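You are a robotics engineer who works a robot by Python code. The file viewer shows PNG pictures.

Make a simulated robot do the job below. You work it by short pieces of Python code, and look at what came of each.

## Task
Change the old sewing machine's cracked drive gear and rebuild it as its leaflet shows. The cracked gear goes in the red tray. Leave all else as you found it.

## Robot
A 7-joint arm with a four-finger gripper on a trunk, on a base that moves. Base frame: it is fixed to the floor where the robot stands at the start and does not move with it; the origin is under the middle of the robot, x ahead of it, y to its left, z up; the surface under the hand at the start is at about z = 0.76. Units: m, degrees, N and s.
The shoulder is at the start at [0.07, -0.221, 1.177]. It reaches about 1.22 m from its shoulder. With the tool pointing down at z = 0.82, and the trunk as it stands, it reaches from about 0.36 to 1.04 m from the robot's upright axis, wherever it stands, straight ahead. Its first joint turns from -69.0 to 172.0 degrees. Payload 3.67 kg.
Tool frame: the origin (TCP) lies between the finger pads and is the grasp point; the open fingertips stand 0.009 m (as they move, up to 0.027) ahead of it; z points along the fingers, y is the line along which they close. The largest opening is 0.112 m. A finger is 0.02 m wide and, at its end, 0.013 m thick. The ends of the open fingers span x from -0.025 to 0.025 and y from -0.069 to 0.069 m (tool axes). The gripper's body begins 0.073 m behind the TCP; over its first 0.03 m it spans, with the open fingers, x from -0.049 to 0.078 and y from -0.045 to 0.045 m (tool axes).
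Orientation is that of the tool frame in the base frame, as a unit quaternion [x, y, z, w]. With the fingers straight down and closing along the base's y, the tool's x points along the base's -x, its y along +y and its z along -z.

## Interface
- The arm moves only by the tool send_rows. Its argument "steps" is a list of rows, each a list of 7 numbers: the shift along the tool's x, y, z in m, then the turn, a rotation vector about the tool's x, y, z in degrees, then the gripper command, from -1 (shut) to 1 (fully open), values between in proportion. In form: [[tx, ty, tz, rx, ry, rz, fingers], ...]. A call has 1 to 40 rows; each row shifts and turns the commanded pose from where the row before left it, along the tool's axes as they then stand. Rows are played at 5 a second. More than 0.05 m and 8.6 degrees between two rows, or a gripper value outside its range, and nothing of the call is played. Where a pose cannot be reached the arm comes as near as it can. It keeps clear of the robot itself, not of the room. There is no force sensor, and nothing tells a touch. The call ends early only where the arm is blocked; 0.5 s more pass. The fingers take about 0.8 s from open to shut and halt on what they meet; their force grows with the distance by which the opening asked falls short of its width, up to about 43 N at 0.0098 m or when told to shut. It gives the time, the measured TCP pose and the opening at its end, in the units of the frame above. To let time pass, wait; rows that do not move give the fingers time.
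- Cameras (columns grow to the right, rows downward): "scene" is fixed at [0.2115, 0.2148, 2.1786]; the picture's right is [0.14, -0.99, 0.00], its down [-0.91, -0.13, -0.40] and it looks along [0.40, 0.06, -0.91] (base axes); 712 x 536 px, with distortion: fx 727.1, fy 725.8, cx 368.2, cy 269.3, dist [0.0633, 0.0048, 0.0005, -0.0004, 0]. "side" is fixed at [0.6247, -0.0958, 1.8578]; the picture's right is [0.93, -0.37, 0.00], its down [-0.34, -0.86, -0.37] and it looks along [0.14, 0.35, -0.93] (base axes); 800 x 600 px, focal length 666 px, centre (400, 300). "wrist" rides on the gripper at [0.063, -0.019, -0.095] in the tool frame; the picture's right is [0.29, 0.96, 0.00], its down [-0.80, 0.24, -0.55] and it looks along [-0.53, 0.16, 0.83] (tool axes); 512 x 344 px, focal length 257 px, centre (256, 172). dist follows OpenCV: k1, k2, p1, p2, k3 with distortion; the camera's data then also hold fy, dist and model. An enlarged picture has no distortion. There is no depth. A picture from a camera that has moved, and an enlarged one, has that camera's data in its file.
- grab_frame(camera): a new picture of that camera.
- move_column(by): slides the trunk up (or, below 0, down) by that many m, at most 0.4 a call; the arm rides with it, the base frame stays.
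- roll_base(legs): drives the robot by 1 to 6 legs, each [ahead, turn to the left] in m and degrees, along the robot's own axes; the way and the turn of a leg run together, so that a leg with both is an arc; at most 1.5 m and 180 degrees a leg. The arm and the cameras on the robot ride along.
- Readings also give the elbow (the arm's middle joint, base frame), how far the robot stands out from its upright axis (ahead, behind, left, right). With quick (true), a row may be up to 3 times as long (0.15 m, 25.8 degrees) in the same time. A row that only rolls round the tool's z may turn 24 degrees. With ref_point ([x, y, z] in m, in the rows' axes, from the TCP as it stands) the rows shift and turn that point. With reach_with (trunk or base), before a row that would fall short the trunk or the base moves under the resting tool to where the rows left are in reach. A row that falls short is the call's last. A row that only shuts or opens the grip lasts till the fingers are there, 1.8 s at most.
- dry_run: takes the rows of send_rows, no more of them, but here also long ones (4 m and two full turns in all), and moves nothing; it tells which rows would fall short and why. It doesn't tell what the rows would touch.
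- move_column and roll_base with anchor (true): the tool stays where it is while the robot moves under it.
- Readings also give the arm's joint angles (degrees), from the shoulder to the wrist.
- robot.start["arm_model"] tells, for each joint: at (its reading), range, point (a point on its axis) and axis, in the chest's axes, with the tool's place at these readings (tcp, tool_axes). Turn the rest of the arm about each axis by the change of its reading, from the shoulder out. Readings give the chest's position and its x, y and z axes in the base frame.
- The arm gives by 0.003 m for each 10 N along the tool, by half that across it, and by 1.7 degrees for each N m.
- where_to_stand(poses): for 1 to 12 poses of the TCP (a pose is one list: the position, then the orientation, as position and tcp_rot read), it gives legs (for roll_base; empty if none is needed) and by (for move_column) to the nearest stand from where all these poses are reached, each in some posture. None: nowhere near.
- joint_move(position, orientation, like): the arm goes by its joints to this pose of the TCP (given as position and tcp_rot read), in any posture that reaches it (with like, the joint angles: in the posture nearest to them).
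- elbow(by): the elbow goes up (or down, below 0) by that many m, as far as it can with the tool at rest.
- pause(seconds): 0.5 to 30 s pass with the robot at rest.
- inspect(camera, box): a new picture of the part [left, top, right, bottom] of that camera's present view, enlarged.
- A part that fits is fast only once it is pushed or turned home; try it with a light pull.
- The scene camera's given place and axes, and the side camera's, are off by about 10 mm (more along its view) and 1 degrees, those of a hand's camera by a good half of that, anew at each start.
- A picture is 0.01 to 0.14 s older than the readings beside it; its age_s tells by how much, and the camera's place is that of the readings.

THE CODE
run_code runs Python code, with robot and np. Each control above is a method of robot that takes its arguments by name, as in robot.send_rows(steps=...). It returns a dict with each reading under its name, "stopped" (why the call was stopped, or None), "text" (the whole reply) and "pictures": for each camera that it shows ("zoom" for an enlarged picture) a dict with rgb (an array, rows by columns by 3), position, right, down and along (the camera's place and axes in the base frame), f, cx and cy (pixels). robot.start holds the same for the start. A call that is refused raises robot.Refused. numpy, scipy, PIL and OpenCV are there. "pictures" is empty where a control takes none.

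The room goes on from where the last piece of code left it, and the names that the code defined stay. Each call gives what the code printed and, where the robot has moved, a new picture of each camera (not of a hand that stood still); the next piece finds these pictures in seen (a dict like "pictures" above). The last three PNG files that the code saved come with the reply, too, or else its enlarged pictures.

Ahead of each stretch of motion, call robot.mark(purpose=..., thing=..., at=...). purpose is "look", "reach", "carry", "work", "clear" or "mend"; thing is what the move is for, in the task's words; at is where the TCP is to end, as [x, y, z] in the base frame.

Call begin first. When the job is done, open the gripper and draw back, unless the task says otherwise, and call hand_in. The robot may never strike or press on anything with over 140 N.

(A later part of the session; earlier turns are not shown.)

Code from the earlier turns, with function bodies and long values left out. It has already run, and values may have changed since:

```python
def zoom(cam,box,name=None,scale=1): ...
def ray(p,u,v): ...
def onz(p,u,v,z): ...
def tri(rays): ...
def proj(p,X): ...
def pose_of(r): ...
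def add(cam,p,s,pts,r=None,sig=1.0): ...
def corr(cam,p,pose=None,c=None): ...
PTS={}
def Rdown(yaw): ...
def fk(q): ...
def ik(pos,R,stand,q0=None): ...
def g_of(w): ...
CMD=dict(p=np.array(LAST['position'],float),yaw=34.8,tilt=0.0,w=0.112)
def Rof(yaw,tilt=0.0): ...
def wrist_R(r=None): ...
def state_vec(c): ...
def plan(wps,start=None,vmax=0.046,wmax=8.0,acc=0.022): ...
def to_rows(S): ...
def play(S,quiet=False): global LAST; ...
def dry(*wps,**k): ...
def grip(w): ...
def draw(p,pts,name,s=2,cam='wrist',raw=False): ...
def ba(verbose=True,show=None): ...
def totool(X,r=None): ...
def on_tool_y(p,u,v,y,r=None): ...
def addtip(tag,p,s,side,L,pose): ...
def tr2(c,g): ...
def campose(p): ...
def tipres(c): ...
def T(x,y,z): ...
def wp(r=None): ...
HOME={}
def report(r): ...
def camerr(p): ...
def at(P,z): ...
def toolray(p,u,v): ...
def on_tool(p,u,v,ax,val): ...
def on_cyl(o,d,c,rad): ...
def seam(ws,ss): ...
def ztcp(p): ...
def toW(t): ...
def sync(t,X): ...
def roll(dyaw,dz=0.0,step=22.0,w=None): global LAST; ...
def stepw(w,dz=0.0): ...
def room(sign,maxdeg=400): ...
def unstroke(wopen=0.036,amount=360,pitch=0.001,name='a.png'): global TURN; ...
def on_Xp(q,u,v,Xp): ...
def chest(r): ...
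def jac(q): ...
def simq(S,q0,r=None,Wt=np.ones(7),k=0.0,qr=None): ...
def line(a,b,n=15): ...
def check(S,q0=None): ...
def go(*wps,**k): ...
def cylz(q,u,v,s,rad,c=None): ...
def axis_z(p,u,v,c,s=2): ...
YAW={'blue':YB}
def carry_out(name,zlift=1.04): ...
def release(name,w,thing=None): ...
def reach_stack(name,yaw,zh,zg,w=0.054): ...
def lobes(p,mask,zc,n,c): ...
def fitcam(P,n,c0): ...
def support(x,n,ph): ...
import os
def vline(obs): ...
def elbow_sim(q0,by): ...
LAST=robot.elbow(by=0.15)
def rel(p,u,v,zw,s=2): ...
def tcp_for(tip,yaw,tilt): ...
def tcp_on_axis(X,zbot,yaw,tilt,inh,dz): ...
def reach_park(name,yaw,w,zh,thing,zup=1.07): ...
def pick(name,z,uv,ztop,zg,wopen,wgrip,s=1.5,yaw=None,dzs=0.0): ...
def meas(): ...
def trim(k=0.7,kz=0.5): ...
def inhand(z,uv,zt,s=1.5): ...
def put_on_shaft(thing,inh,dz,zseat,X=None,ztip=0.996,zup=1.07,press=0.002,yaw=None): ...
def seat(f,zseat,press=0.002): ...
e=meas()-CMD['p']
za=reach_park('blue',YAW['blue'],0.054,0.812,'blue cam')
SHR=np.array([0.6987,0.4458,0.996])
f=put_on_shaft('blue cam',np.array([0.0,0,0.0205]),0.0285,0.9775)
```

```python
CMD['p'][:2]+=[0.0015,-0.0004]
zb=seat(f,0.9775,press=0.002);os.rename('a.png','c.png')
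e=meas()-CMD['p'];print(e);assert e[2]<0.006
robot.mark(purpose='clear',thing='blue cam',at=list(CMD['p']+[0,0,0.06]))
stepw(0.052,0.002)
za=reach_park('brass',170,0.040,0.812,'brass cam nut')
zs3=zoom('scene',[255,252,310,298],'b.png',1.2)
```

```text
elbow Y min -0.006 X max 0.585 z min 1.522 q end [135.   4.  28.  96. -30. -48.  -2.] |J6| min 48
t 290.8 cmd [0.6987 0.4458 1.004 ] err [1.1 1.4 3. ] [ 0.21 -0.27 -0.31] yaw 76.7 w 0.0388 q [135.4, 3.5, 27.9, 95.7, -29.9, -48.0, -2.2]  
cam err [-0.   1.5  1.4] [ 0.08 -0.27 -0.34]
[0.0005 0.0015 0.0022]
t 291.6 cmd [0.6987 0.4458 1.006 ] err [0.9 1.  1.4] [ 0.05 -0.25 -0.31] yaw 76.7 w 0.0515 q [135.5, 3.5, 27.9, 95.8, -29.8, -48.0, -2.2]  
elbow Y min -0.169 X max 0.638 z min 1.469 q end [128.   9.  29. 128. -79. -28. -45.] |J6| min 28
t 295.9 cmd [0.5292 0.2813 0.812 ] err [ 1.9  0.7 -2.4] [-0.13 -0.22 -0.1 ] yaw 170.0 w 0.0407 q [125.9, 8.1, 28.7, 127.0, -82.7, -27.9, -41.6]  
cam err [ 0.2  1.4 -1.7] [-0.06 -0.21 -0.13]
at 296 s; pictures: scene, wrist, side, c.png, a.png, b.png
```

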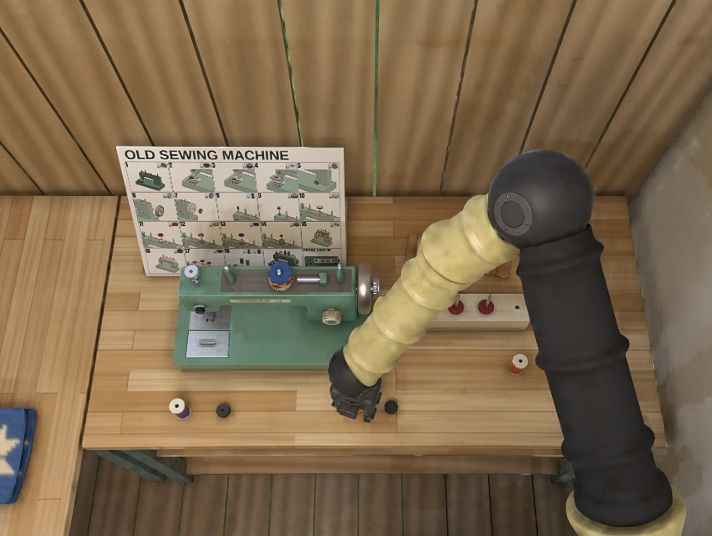

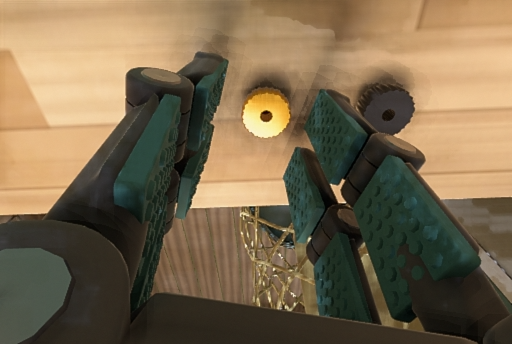

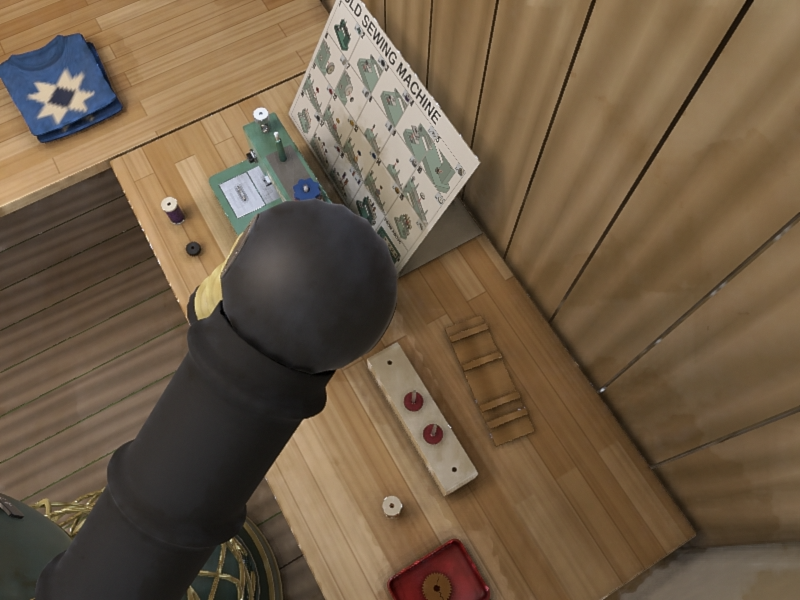

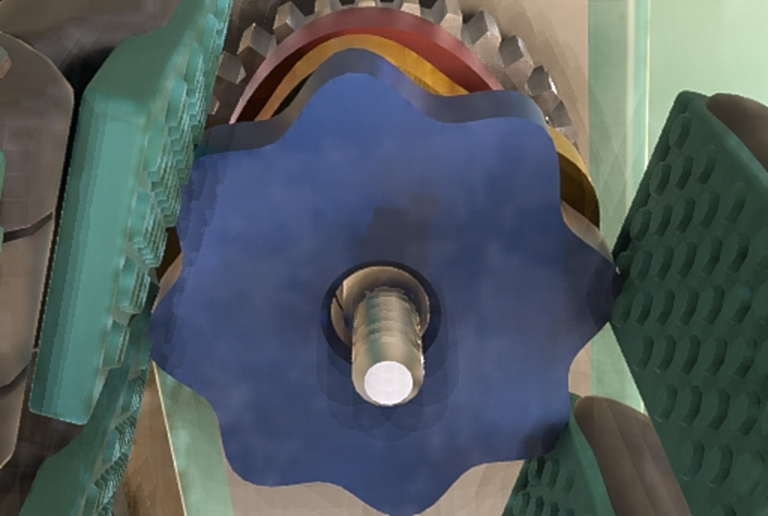

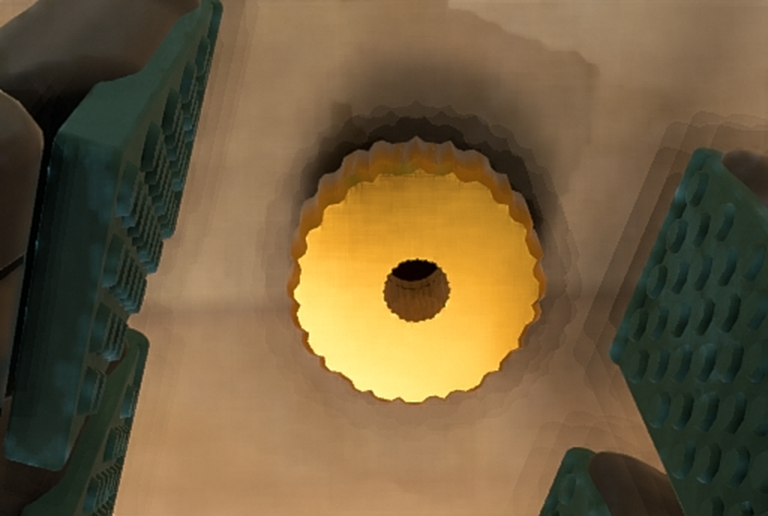

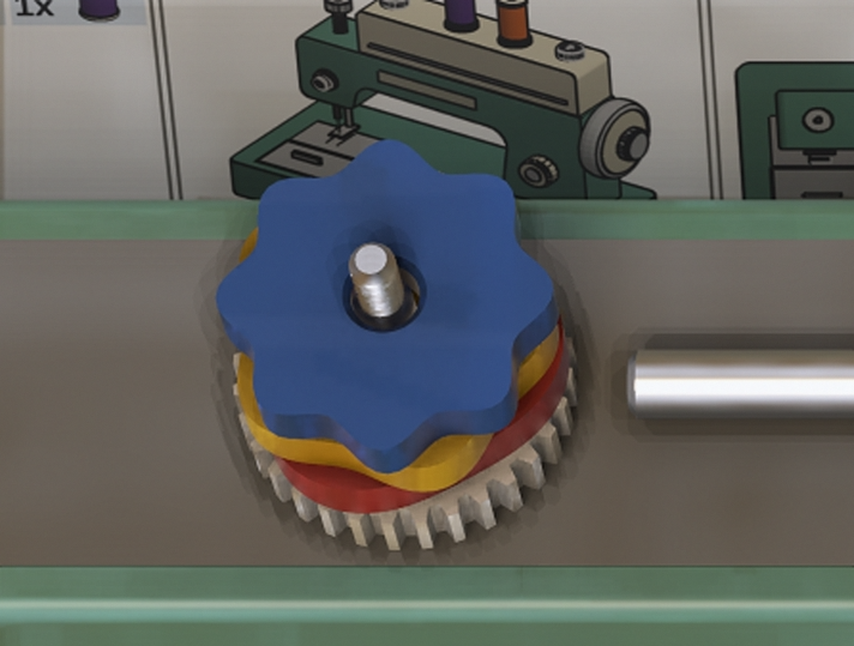

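```python
zb=pick('brass',za,(417,290),0.769,0.7893,0.036,0.0,dzs=-0.001)
assert 0.02<LAST['gripper_width']<0.026
def best_yaw(X,z,lim=-160):
    for y in range(268,200,-4):
        S=plan([dict(dp=[0,0,0.03]),dict(p=at(CMD['p'],1.07),yaw=(y+CMD['yaw'])/2,r=0.09),dict(p=at(X,1.07),yaw=y,r=0.025),dict(p=at(X,z))])
        o=simq(S[::2],LAST['joint angles'])
        if o[:,6].min()>lim and o[-1,6]>lim: print(y,o[-1].round(2),o[:,8].min());return float(y)
yb=best_yaw(SHR,1.02)
```

```text
part [0.0007 0.0039 0.0415] [0.5293 0.2773 0.7705]
elbow Y min -0.017 X max 0.649 z min 1.441 q end [124.   7.  27. 127. -86. -26. -39.] |J6| min 26
t 296.6 cmd [0.5293 0.2773 0.7893] err [ 1.3  0.6 -1.5] [-0.13 -0.22 -0.1 ] yaw 170.0 w 0.0355 q [124.2, 6.5, 26.8, 126.5, -86.7, -25.7, -38.1]  
t 297.2 cmd [0.5293 0.2773 0.7893] err [ 2.4  1.3 -1.7] [-0.13 -0.22 -0.1 ] yaw 170.0 w 0.022 q [124.2, 6.5, 26.9, 126.4, -86.5, -25.7, -38.2]  
cam err [ 1.6  2.  -3.9] [-0.02 -0.23 -0.08]
252 [ 120.63   21.11   54.88   95.35  -61.4   -67.17 -157.86    0.69   -0.11    1.41] -0.19728915498310715
at 297 s; pictures: scene, wrist, side, a.png
```

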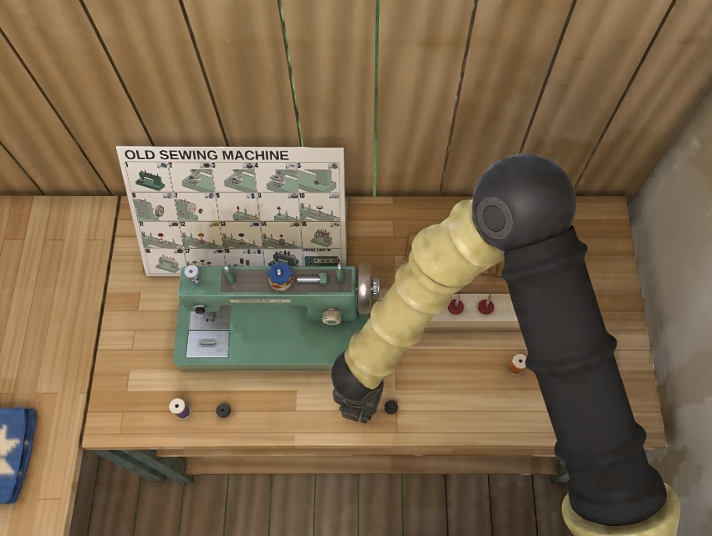

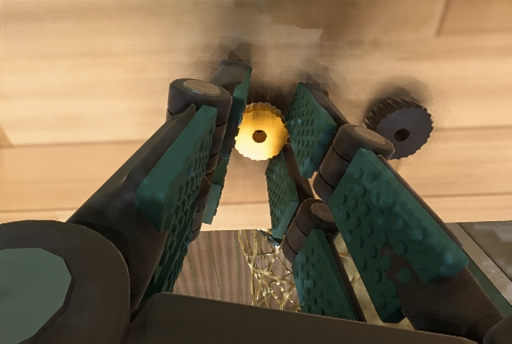

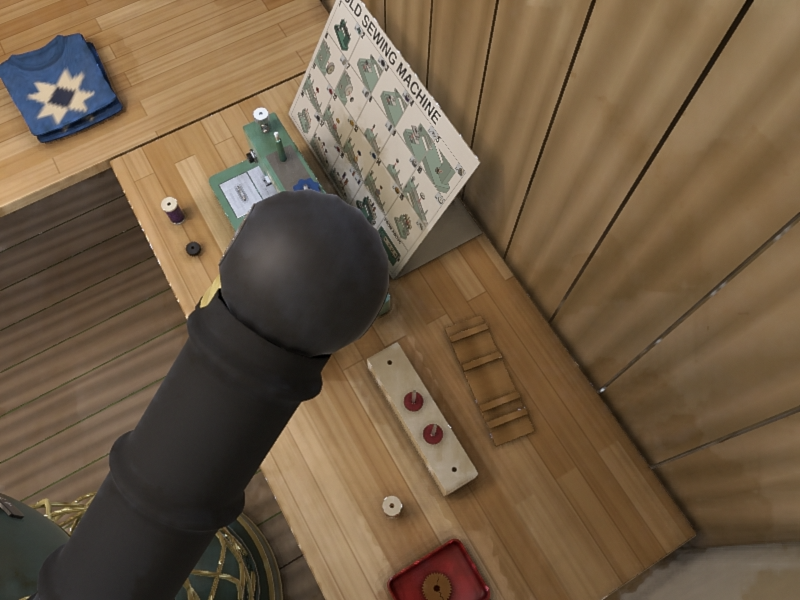

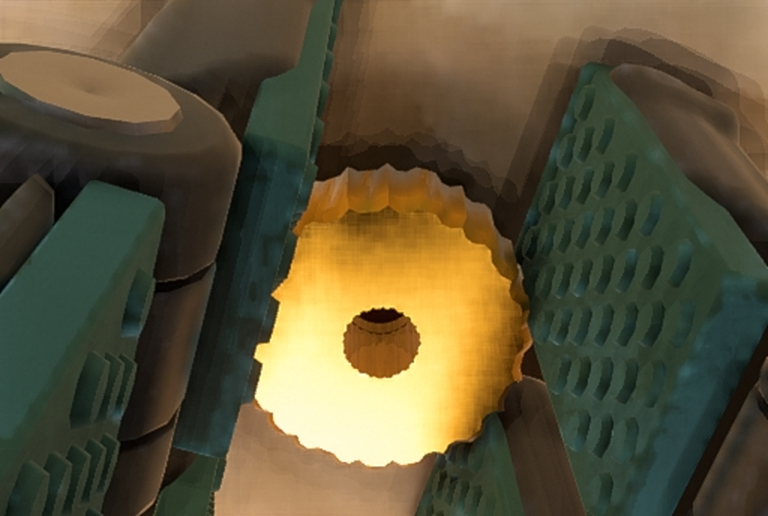

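```python
CMD['p']+=[0.0012,0.001,-0.0015]
inh=inhand(zb,(381,342),0.0175);inh[0]*=0.5
SHR=np.array([0.6989,0.4462,0.996])
def put_nut(thing,X,inh,dz,ztip,zseat,yaw,zup=1.07):
    f=lambda zb:tcp_on_axis(X,zb,yaw,0,inh,dz)
    robot.mark(purpose='carry',thing=thing,at=list(f(zseat+0.004)))
    go(dict(dp=[0,0,0.03],v=0.025,r=0.01),dict(p=at(CMD['p']*0.85+f(0)*0.15,zup),yaw=(yaw+CMD['yaw'])/2,r=0.09),dict(p=at(f(0),zup),yaw=yaw,r=0.025),dict(p=f(ztip+0.018)),dict(p=f(ztip+0.005),v=0.012),wmax=8.4)
    e=trim(0.5,0.5);assert np.hypot(e[0],e[1])<0.005
    go(dict(p=f(ztip+0.002),v=0.003),dict(p=f(ztip-0.0025),v=0.003))
    e=meas()-CMD['p'];print('entered',np.round(e*1000,1))
    return f
f=put_nut('brass cam nut',SHR,inh,0.0265,0.996,0.9865,yb)
zb=zoom('wrist',[200,70,320,170],'a.png',2)
```

```text
in hand [-0.0005  0.0003  0.0175]
elbow Y min -0.184 X max 0.690 z min 1.414 q end [ 121.   21.   55.   95.  -61.  -68. -158.] |J6| min 26
t 300.4 cmd [0.6987 0.4466 1.0275] err [2.  1.3 1.4] [ 0.32 -0.05  0.02] yaw 252.0 w 0.022 q [121.2, 21.3, 55.4, 95.2, -61.1, -67.9, -158.2]  
mean err [1.7 0.7 1.2]
elbow Y min -0.109 X max 0.691 z min 1.410 q end [ 121.   21.   55.   95.  -61.  -67. -158.] |J6| min 67
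t 301.5 cmd [0.6987 0.4466 1.02  ] err [-0.6  1.2  1.7] [ 0.23 -0.12  0.02] yaw 252.0 w 0.022 q [120.9, 21.2, 55.0, 95.6, -61.5, -67.2, -157.8]  
entered [-0.7  0.3  1.3]
at 301 s; pictures: scene, wrist, side, a.png
```

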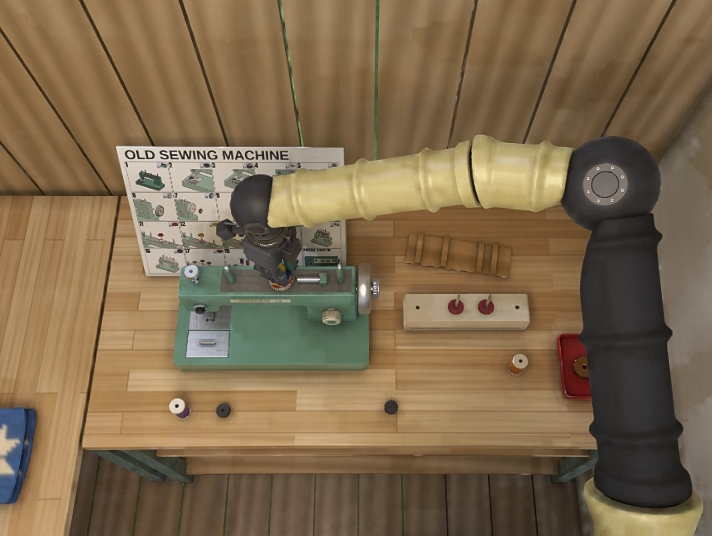

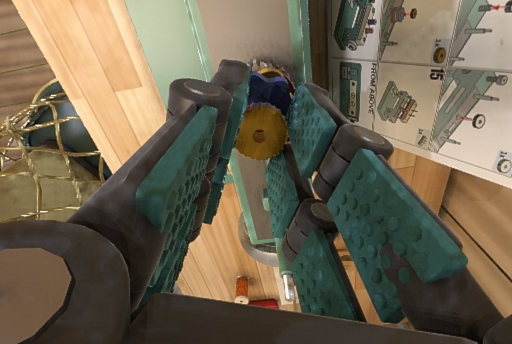

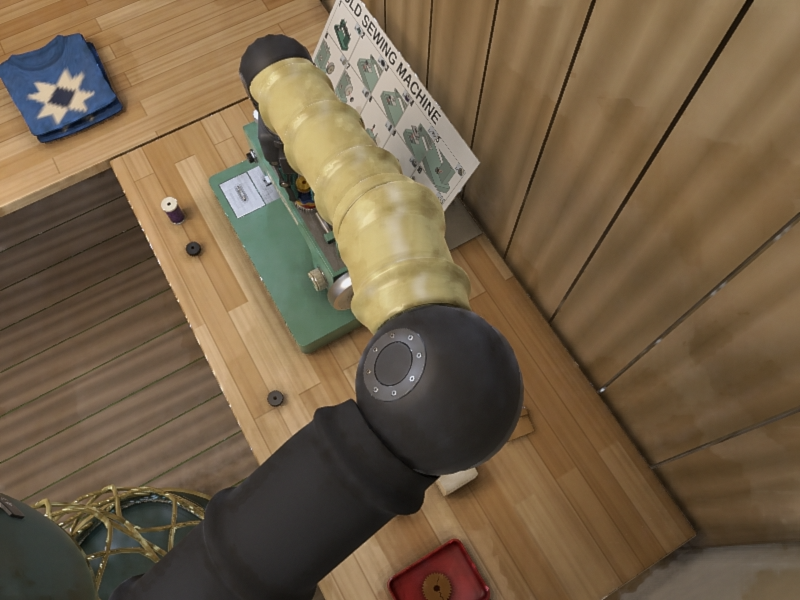

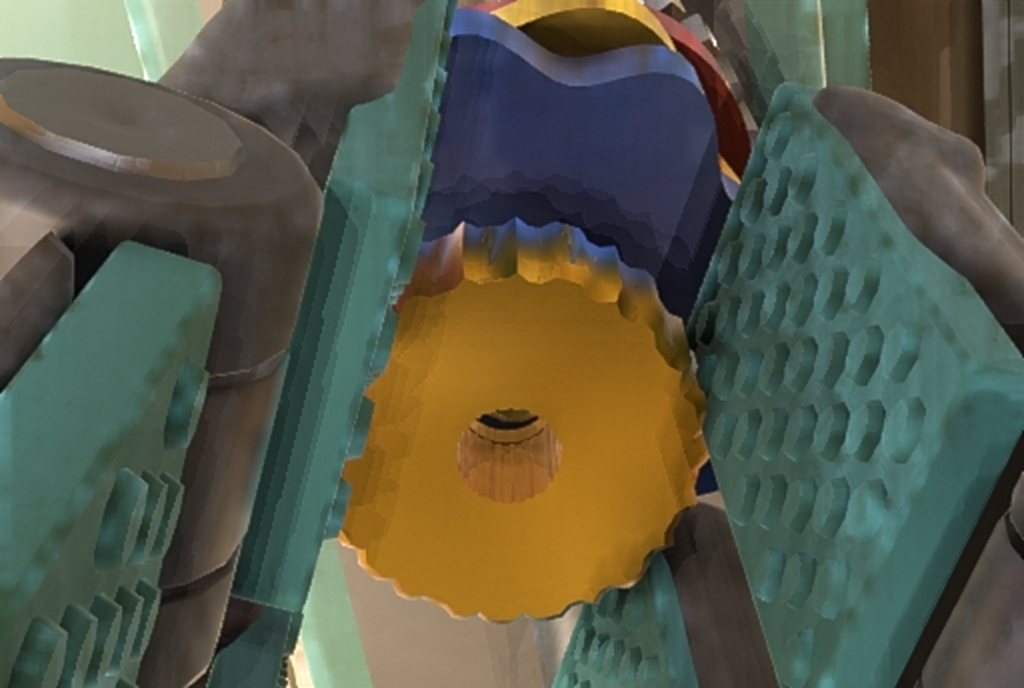

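```python
print(CMD)
print({k:v for k,v in LAST.items() if k not in ('pictures','text')})
zoom('wrist',[200,70,320,170],'a.png',2)
```

```text
{'p': array([0.6987, 0.4466, 1.02  ]), 'yaw': np.float64(252.0), 'tilt': np.float64(0.0), 'w': np.float64(0.0)}
{'stopped': None, 'clock': 301.5, 'position': [0.6981, 0.4478, 1.0217], 'tcp_rot': [0.809, 0.588, 0.002, -0.001], 'gripper_width': 0.022, 'joint angles': [120.9, 21.2, 55.0, 95.6, -61.5, -67.2, -157.8], 'elbow': [0.6971, -0.007, 1.4115], "joints allow a turn about the tool's z of": [260.0, -20.0], 'trunk travel left (down, up)': [-0.625, 0.215], 'robot x, y, heading': [0.0624, 0.0192, 34.7], 'stands out': [0.824, 0.28, 0.3, 0.475], 'chest position': [0.0661, 0.0204, 1.1759], 'chest axes': [[0.8218, 0.5697, -0.0003], [-0.5697, 0.8218, 0.0003], [0.0004, -0.0001, 1.0]]}
at 301 s; pictures: a.png
```

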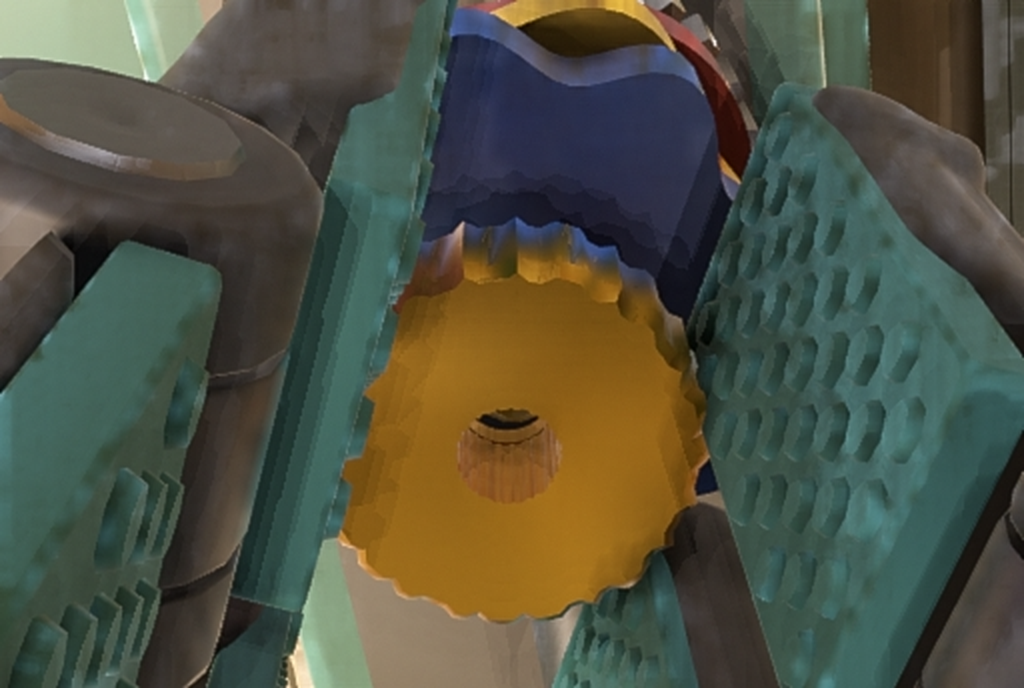

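```python
print(PTS, SHR, f(0.9905), HOME)
robot.mark(purpose='work',thing='brass nut',at=list(f(0.9905)))
go(dict(p=f(0.9895),v=0.004))
z=zoom('wrist',[200,70,320,170],'a.png',2);camerr(z)
print(np.round((meas()-CMD['p'])*1000,1))
```

```text
{'gear': array([ 1.0185, -0.0881,  0.7667]), 'pinO': array([0.7054, 0.4026, 1.0709]), 'pinP': array([0.6967, 0.4616, 1.071 ]), 'rFL': array([0.9207, 0.227 , 0.7648]), 'rFR': array([0.9178, 0.0089, 0.7648]), 'rNL': array([0.8518, 0.2278, 0.7647]), 'rNR': array([0.8492, 0.0099, 0.7648]), 'silver': array([0.6763, 0.599 , 0.9937]), 'studL': array([0.6856, 0.5353, 1.0196]), 'studR': array([0.7144, 0.3405, 1.0194]), 'nutL': array([0.6858, 0.5352, 1.0215]), 'nutR': array([0.7146, 0.3403, 1.0215]), 'topO': array([0.7053, 0.4024, 1.0656]), 'topP': array([0.6965, 0.4616, 1.0656]), 'dFL': array([0.7059, 0.558 , 0.9493]), 'dFR': array([0.74  , 0.3238, 0.9495]), 'dNL': array([0.661 , 0.5516, 0.9494]), 'dNR': array([0.6953, 0.3173, 0.9494]), 'shaft': array([0.699 , 0.4466, 0.9963])} [0.6989 0.4462 0.996 ] [0.6987 0.4466 1.017 ] {'O': array([0.7054, 0.4026, 1.062 ]), 'P': array([0.6967, 0.4617, 1.062 ]), 'nutL': array([0.6856, 0.5355, 1.038 ]), 'nutR': array([0.7145, 0.3404, 1.038 ]), 'cover': array([0.7001, 0.438 , 1.011 ]), 'brass': array([0.699 , 0.4466, 1.015 ]), 'blue': array([0.699 , 0.4466, 1.0063]), 'yellow': array([0.6994, 0.4465, 0.9982]), 'red': array([0.699 , 0.4466, 0.9903]), 'gear': array([0.699 , 0.4466, 0.9802])}
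elbow Y min -0.107 X max 0.691 z min 1.409 q end [ 120.   21.   55.   95.  -62.  -67. -158.] |J6| min 67
t 302.0 cmd [0.6987 0.4466 1.016 ] err [ 0.6 -0.1  1.2] [ 0.2  -0.28  0.18] yaw 252.0 w 0.022 q [120.8, 21.2, 54.7, 95.9, -61.8, -66.7, -157.5]  
cam err [-0.5  0.7  1.4] [ 0.26 -0.37  0.02]
[0.1 0.3 1.3]
at 302 s; pictures: scene, wrist, side, a.png
```

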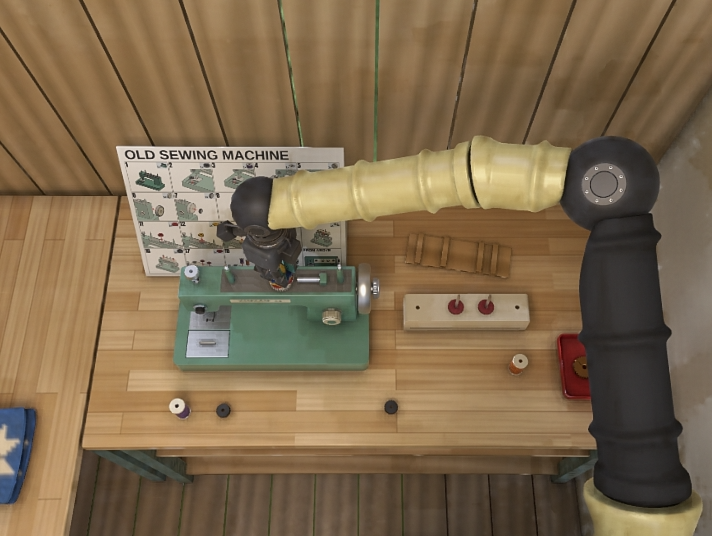

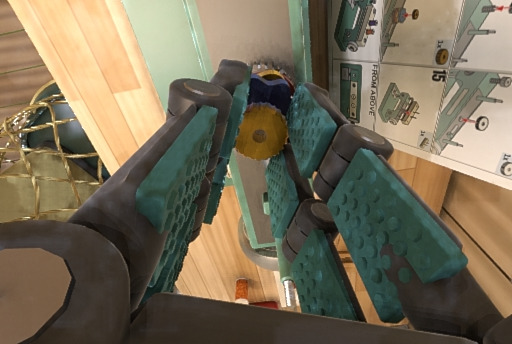

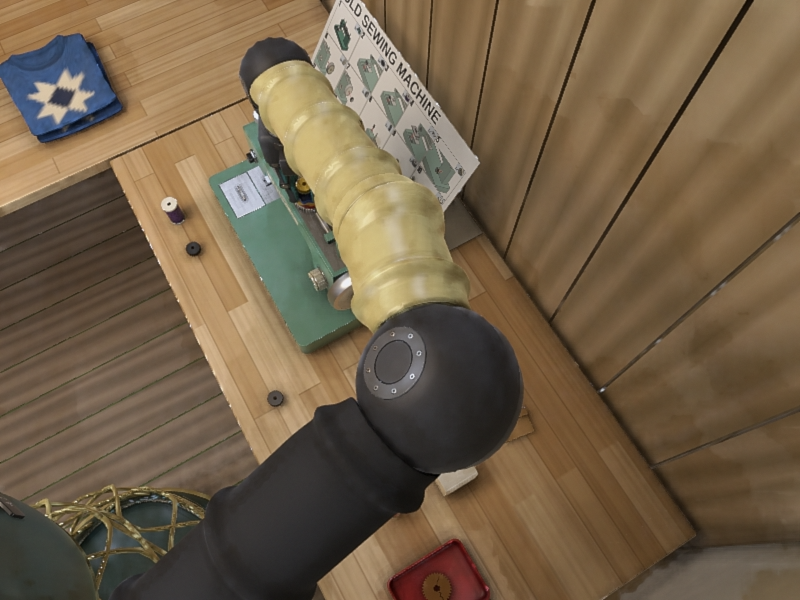

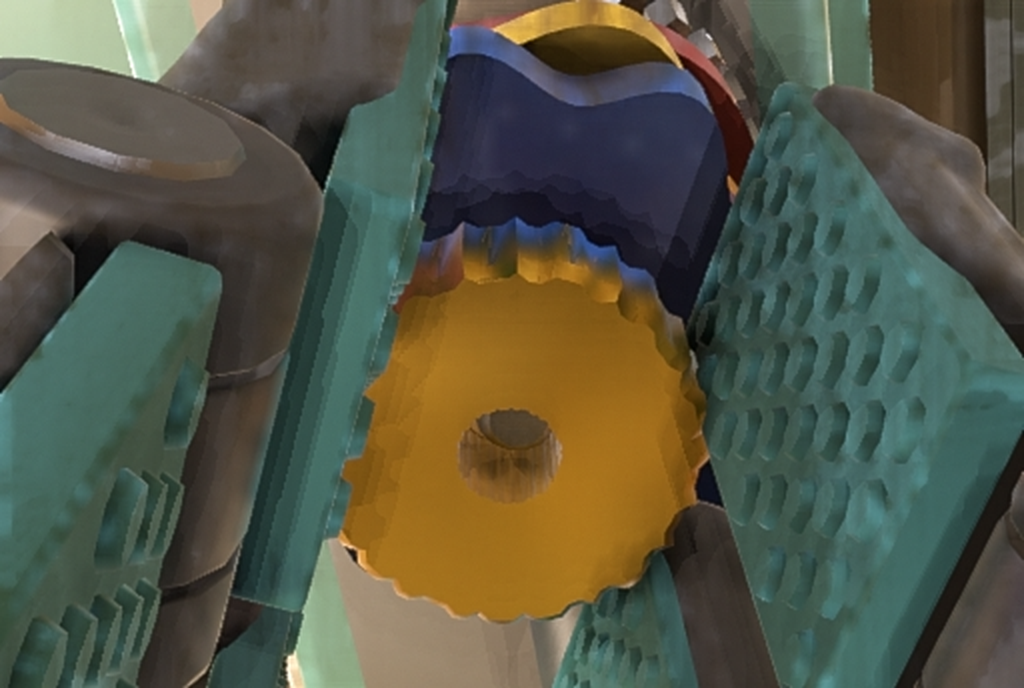

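```python
go(dict(p=f(0.987),v=0.004))
z=zoom('wrist',[200,70,320,170],'a.png',2);camerr(z)
print(np.round((meas()-CMD['p'])*1000,1), room(-1), room(1))
```

```text
elbow Y min -0.106 X max 0.692 z min 1.408 q end [ 120.   21.   55.   95.  -62.  -67. -158.] |J6| min 67
t 302.5 cmd [0.6987 0.4466 1.0135] err [-0.6  0.2  1.8] [ 0.07 -0.09  0.02] yaw 252.0 w 0.022 q [120.3, 21.4, 55.2, 95.7, -62.1, -67.0, -157.4]  
cam err [ 0.2 -0.1  0.9] [ 0.3  -0.06  0.03]
[-0.2  0.1  1.3] 380 20
at 302 s; pictures: scene, wrist, side, a.png
```

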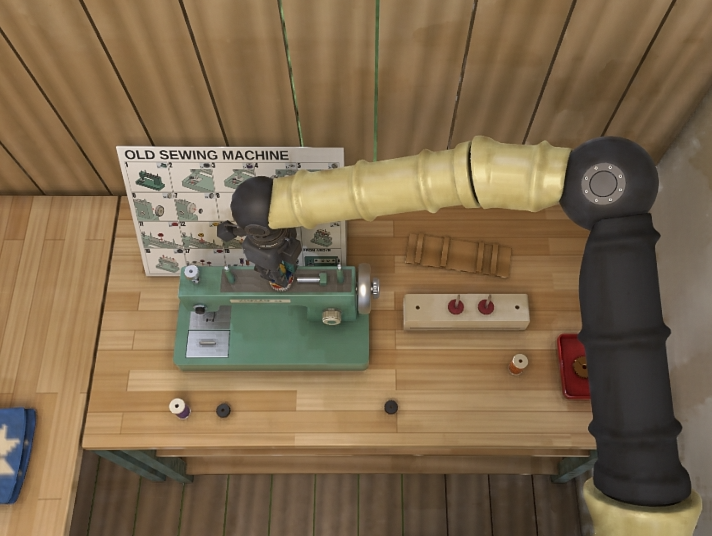

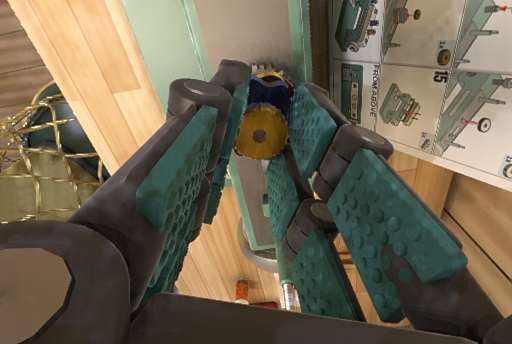

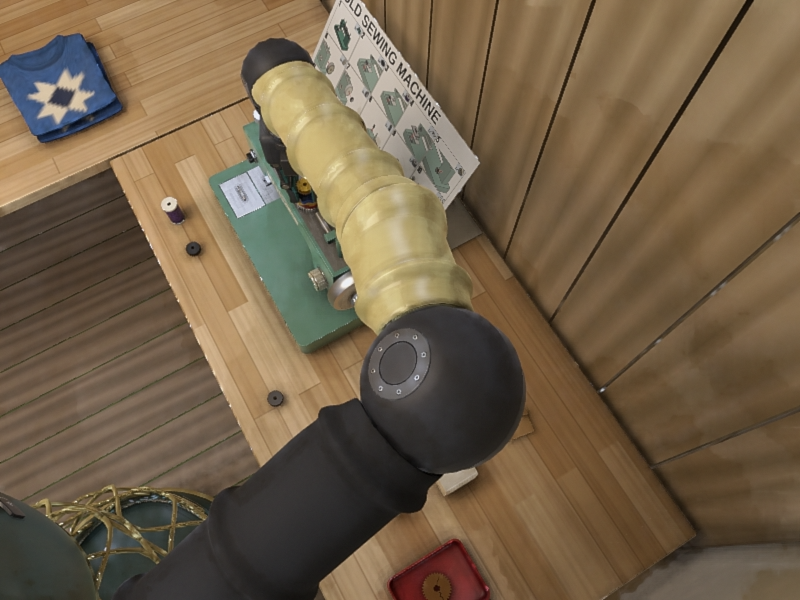

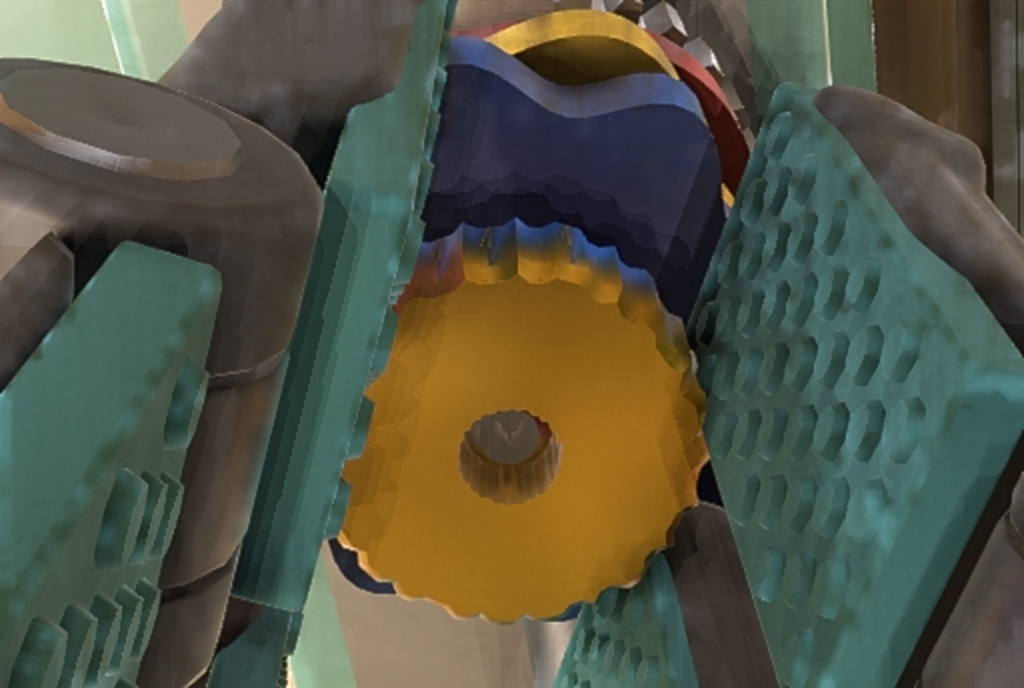

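```python
robot.mark(purpose='work',thing='brass nut',at=list(CMD['p']+[0,0,-0.002]))
roll(-360,dz=-0.002,step=23.8)
z=zoom('wrist',[200,70,320,170],'a.png',2);camerr(z)
print(np.round((meas()-CMD['p'])*1000,1), room(-1), room(1))
```

```text
t 306.5 cmd [0.6987 0.4466 1.0115] err [-0.6 -0.5  1.9] [-0.05 -0.32  0.18] yaw -108.0 w 0.022 q [142.1, -14.4, 9.9, 95.6, 6.7, -44.5, 154.5]  
cam err [-0.3  0.6  0.8] [-0.03 -0.38  0.3 ]
[-0.4  0.1  1.4] 20 380
at 306 s; pictures: scene, wrist, side, a.png
```

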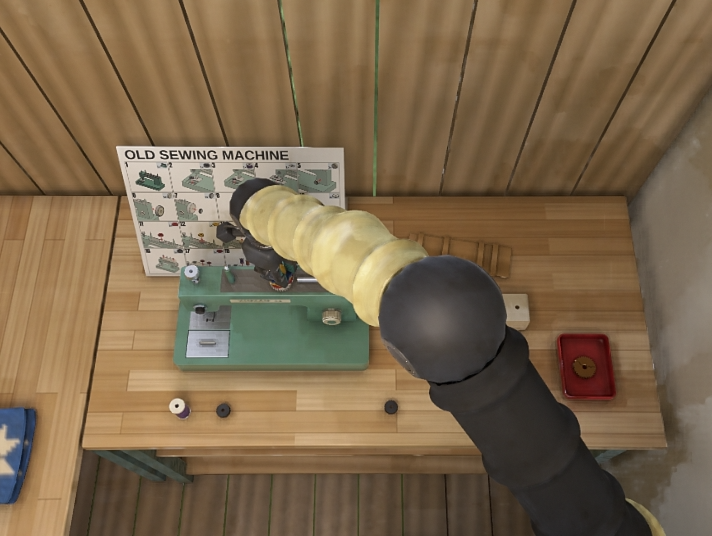

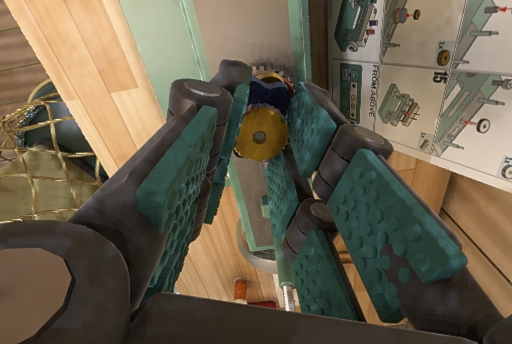

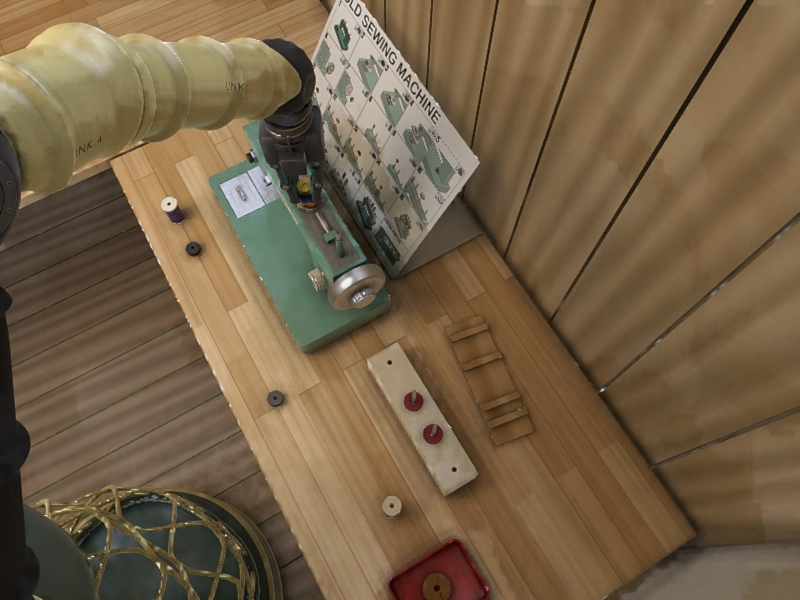

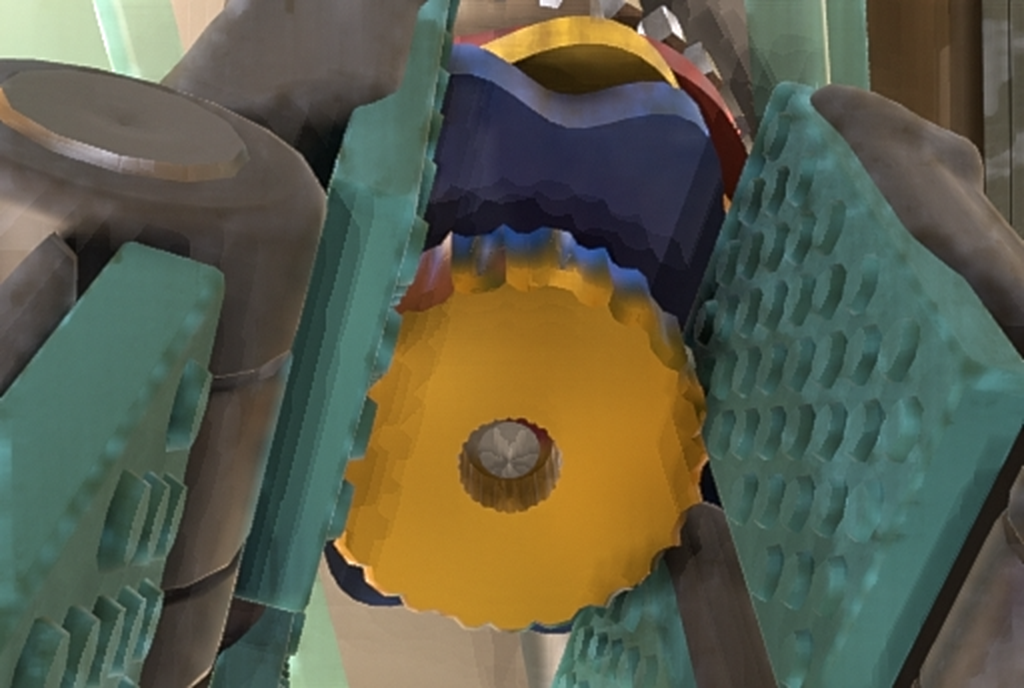

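```python
def stroke(wopen,dzup,ang=360,dz=-0.001,wg=0.0,name='a.png'):
    stepw(wopen,0.0)
    roll(ang,dz=dzup,step=23.8)
    grip(wg)
    z0=zoom('wrist',[200,70,320,170],'b.png',1.5)
    roll(-ang,dz=dz,step=23.8)
    z=zoom('wrist',[200,70,320,170],name,2);camerr(z)
    print(np.round((meas()-CMD['p'])*1000,1))
    return z
robot.mark(purpose='work',thing='brass nut',at=list(at(CMD['p'],1.015)))
z=stroke(0.034,0.0045)
```

```text
t 307.9 cmd [0.6987 0.4466 1.0115] err [-2.5  0.1  1.5] [-0.14 -0.39 -0.14] yaw -108.0 w 0.0344 q [142.1, -14.6, 9.9, 95.8, 6.9, -44.4, 154.7]  
t 311.8 cmd [0.6987 0.4466 1.016 ] err [-3.1  1.   0.2] [ 0.13 -0.19  0.18] yaw 252.0 w 0.0344 q [112.6, 25.0, 66.3, 95.6, -70.6, -75.3, -153.6]  
t 312.4 cmd [0.6987 0.4466 1.016 ] err [-1.   0.4  0.5] [ 0.04 -0.25  0.02] yaw 252.0 w 0.022 q [112.7, 25.1, 66.2, 95.6, -70.7, -75.3, -153.6]  
t 316.2 cmd [0.6987 0.4466 1.015 ] err [-1.  -0.6 -0.3] [ 0.2  -0.28  0.18] yaw -108.0 w 0.0216 q [142.1, -13.4, 10.8, 95.7, 5.1, -44.4, 155.6]  
cam err [ 0.2  0.6 -0.7] [ 0.16 -0.34  0.19]
[-0.4  0.  -0.5]
at 316 s; pictures: scene, wrist, side, b.png, a.png
```

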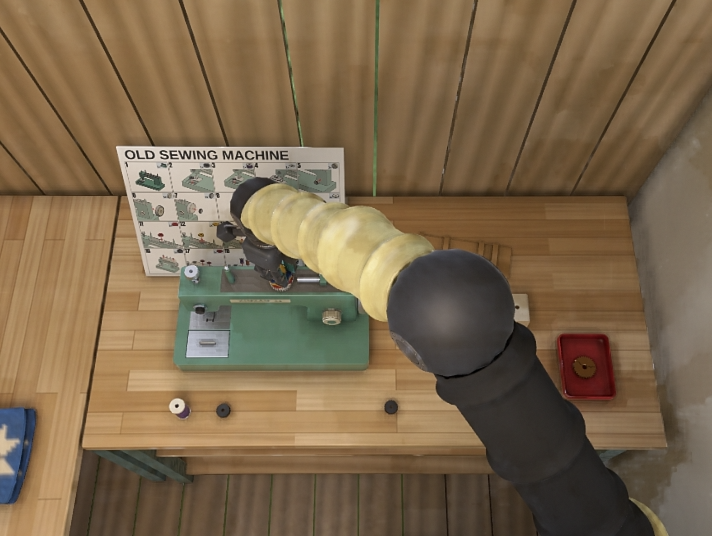

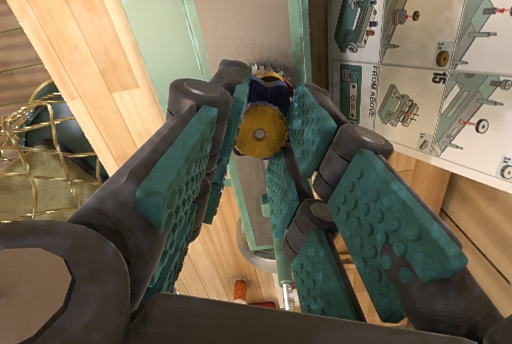

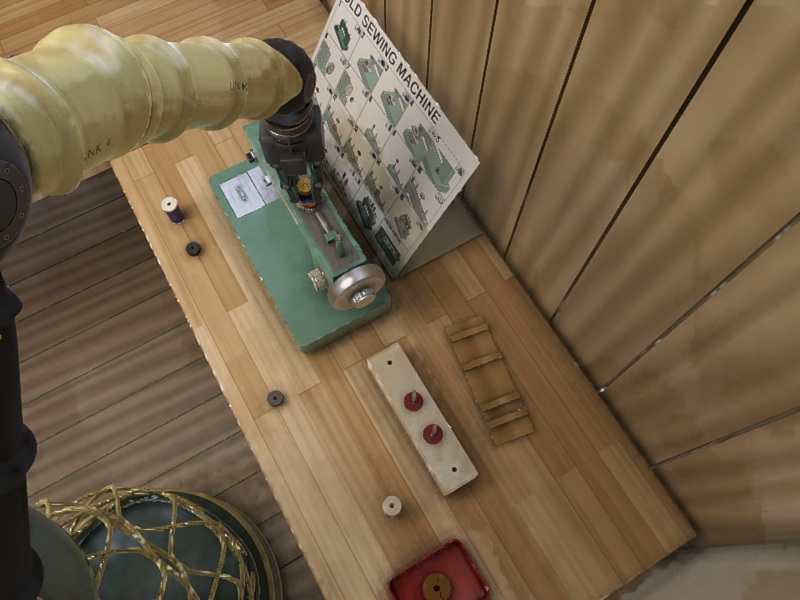

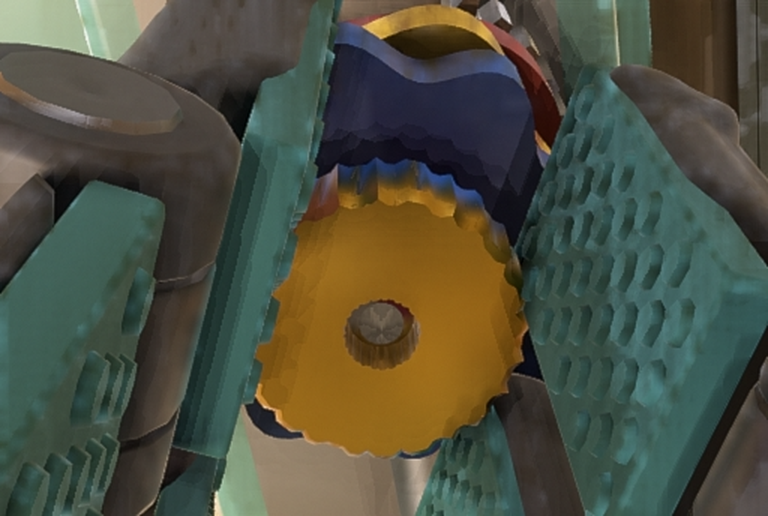

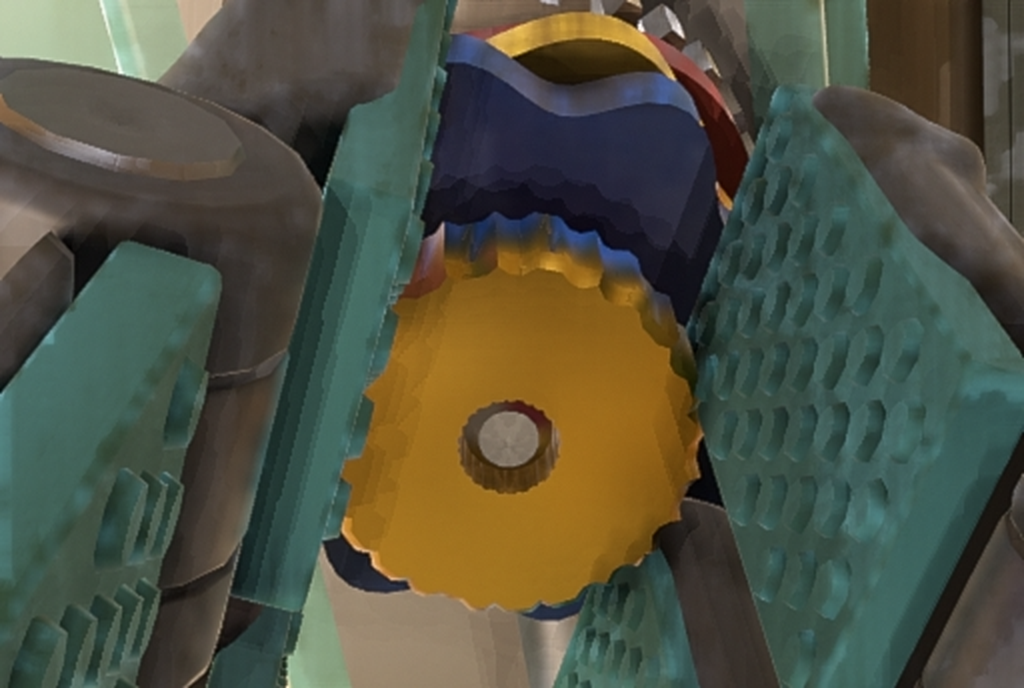

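```python
robot.mark(purpose='work',thing='brass nut',at=list(at(CMD['p'],1.014)))
z=stroke(0.034,0.0,dz=-0.001)
```

```text
t 316.9 cmd [0.6987 0.4466 1.015 ] err [-2.3 -0.5  1.1] [ 0.2  -0.28 -0.23] yaw -108.0 w 0.0344 q [142.3, -13.5, 10.8, 95.9, 5.4, -44.4, 155.9]  
t 320.6 cmd [0.6987 0.4466 1.015 ] err [-2.3 -0.2  1. ] [-0.03 -0.16  0.18] yaw 252.0 w 0.0344 q [111.8, 25.4, 67.1, 95.8, -71.2, -75.6, -153.4]  
t 321.1 cmd [0.6987 0.4466 1.015 ] err [0.3 0.5 1.3] [ 0.04 -0.25  0.18] yaw 252.0 w 0.0214 q [111.8, 25.4, 67.0, 95.6, -71.3, -75.6, -153.6]  
t 324.9 cmd [0.6987 0.4466 1.014 ] err [ 1.1  0.  -0.2] [-0.05 -0.32  0.18] yaw -108.0 w 0.0214 q [141.8, -12.6, 11.6, 95.6, 3.2, -44.5, 157.0]  
cam err [0.2 0.3 0.2] [-0.06 -0.31  0.19]
[ 0.7  0.2 -0. ]
at 325 s; pictures: scene, wrist, side, b.png, a.png
```

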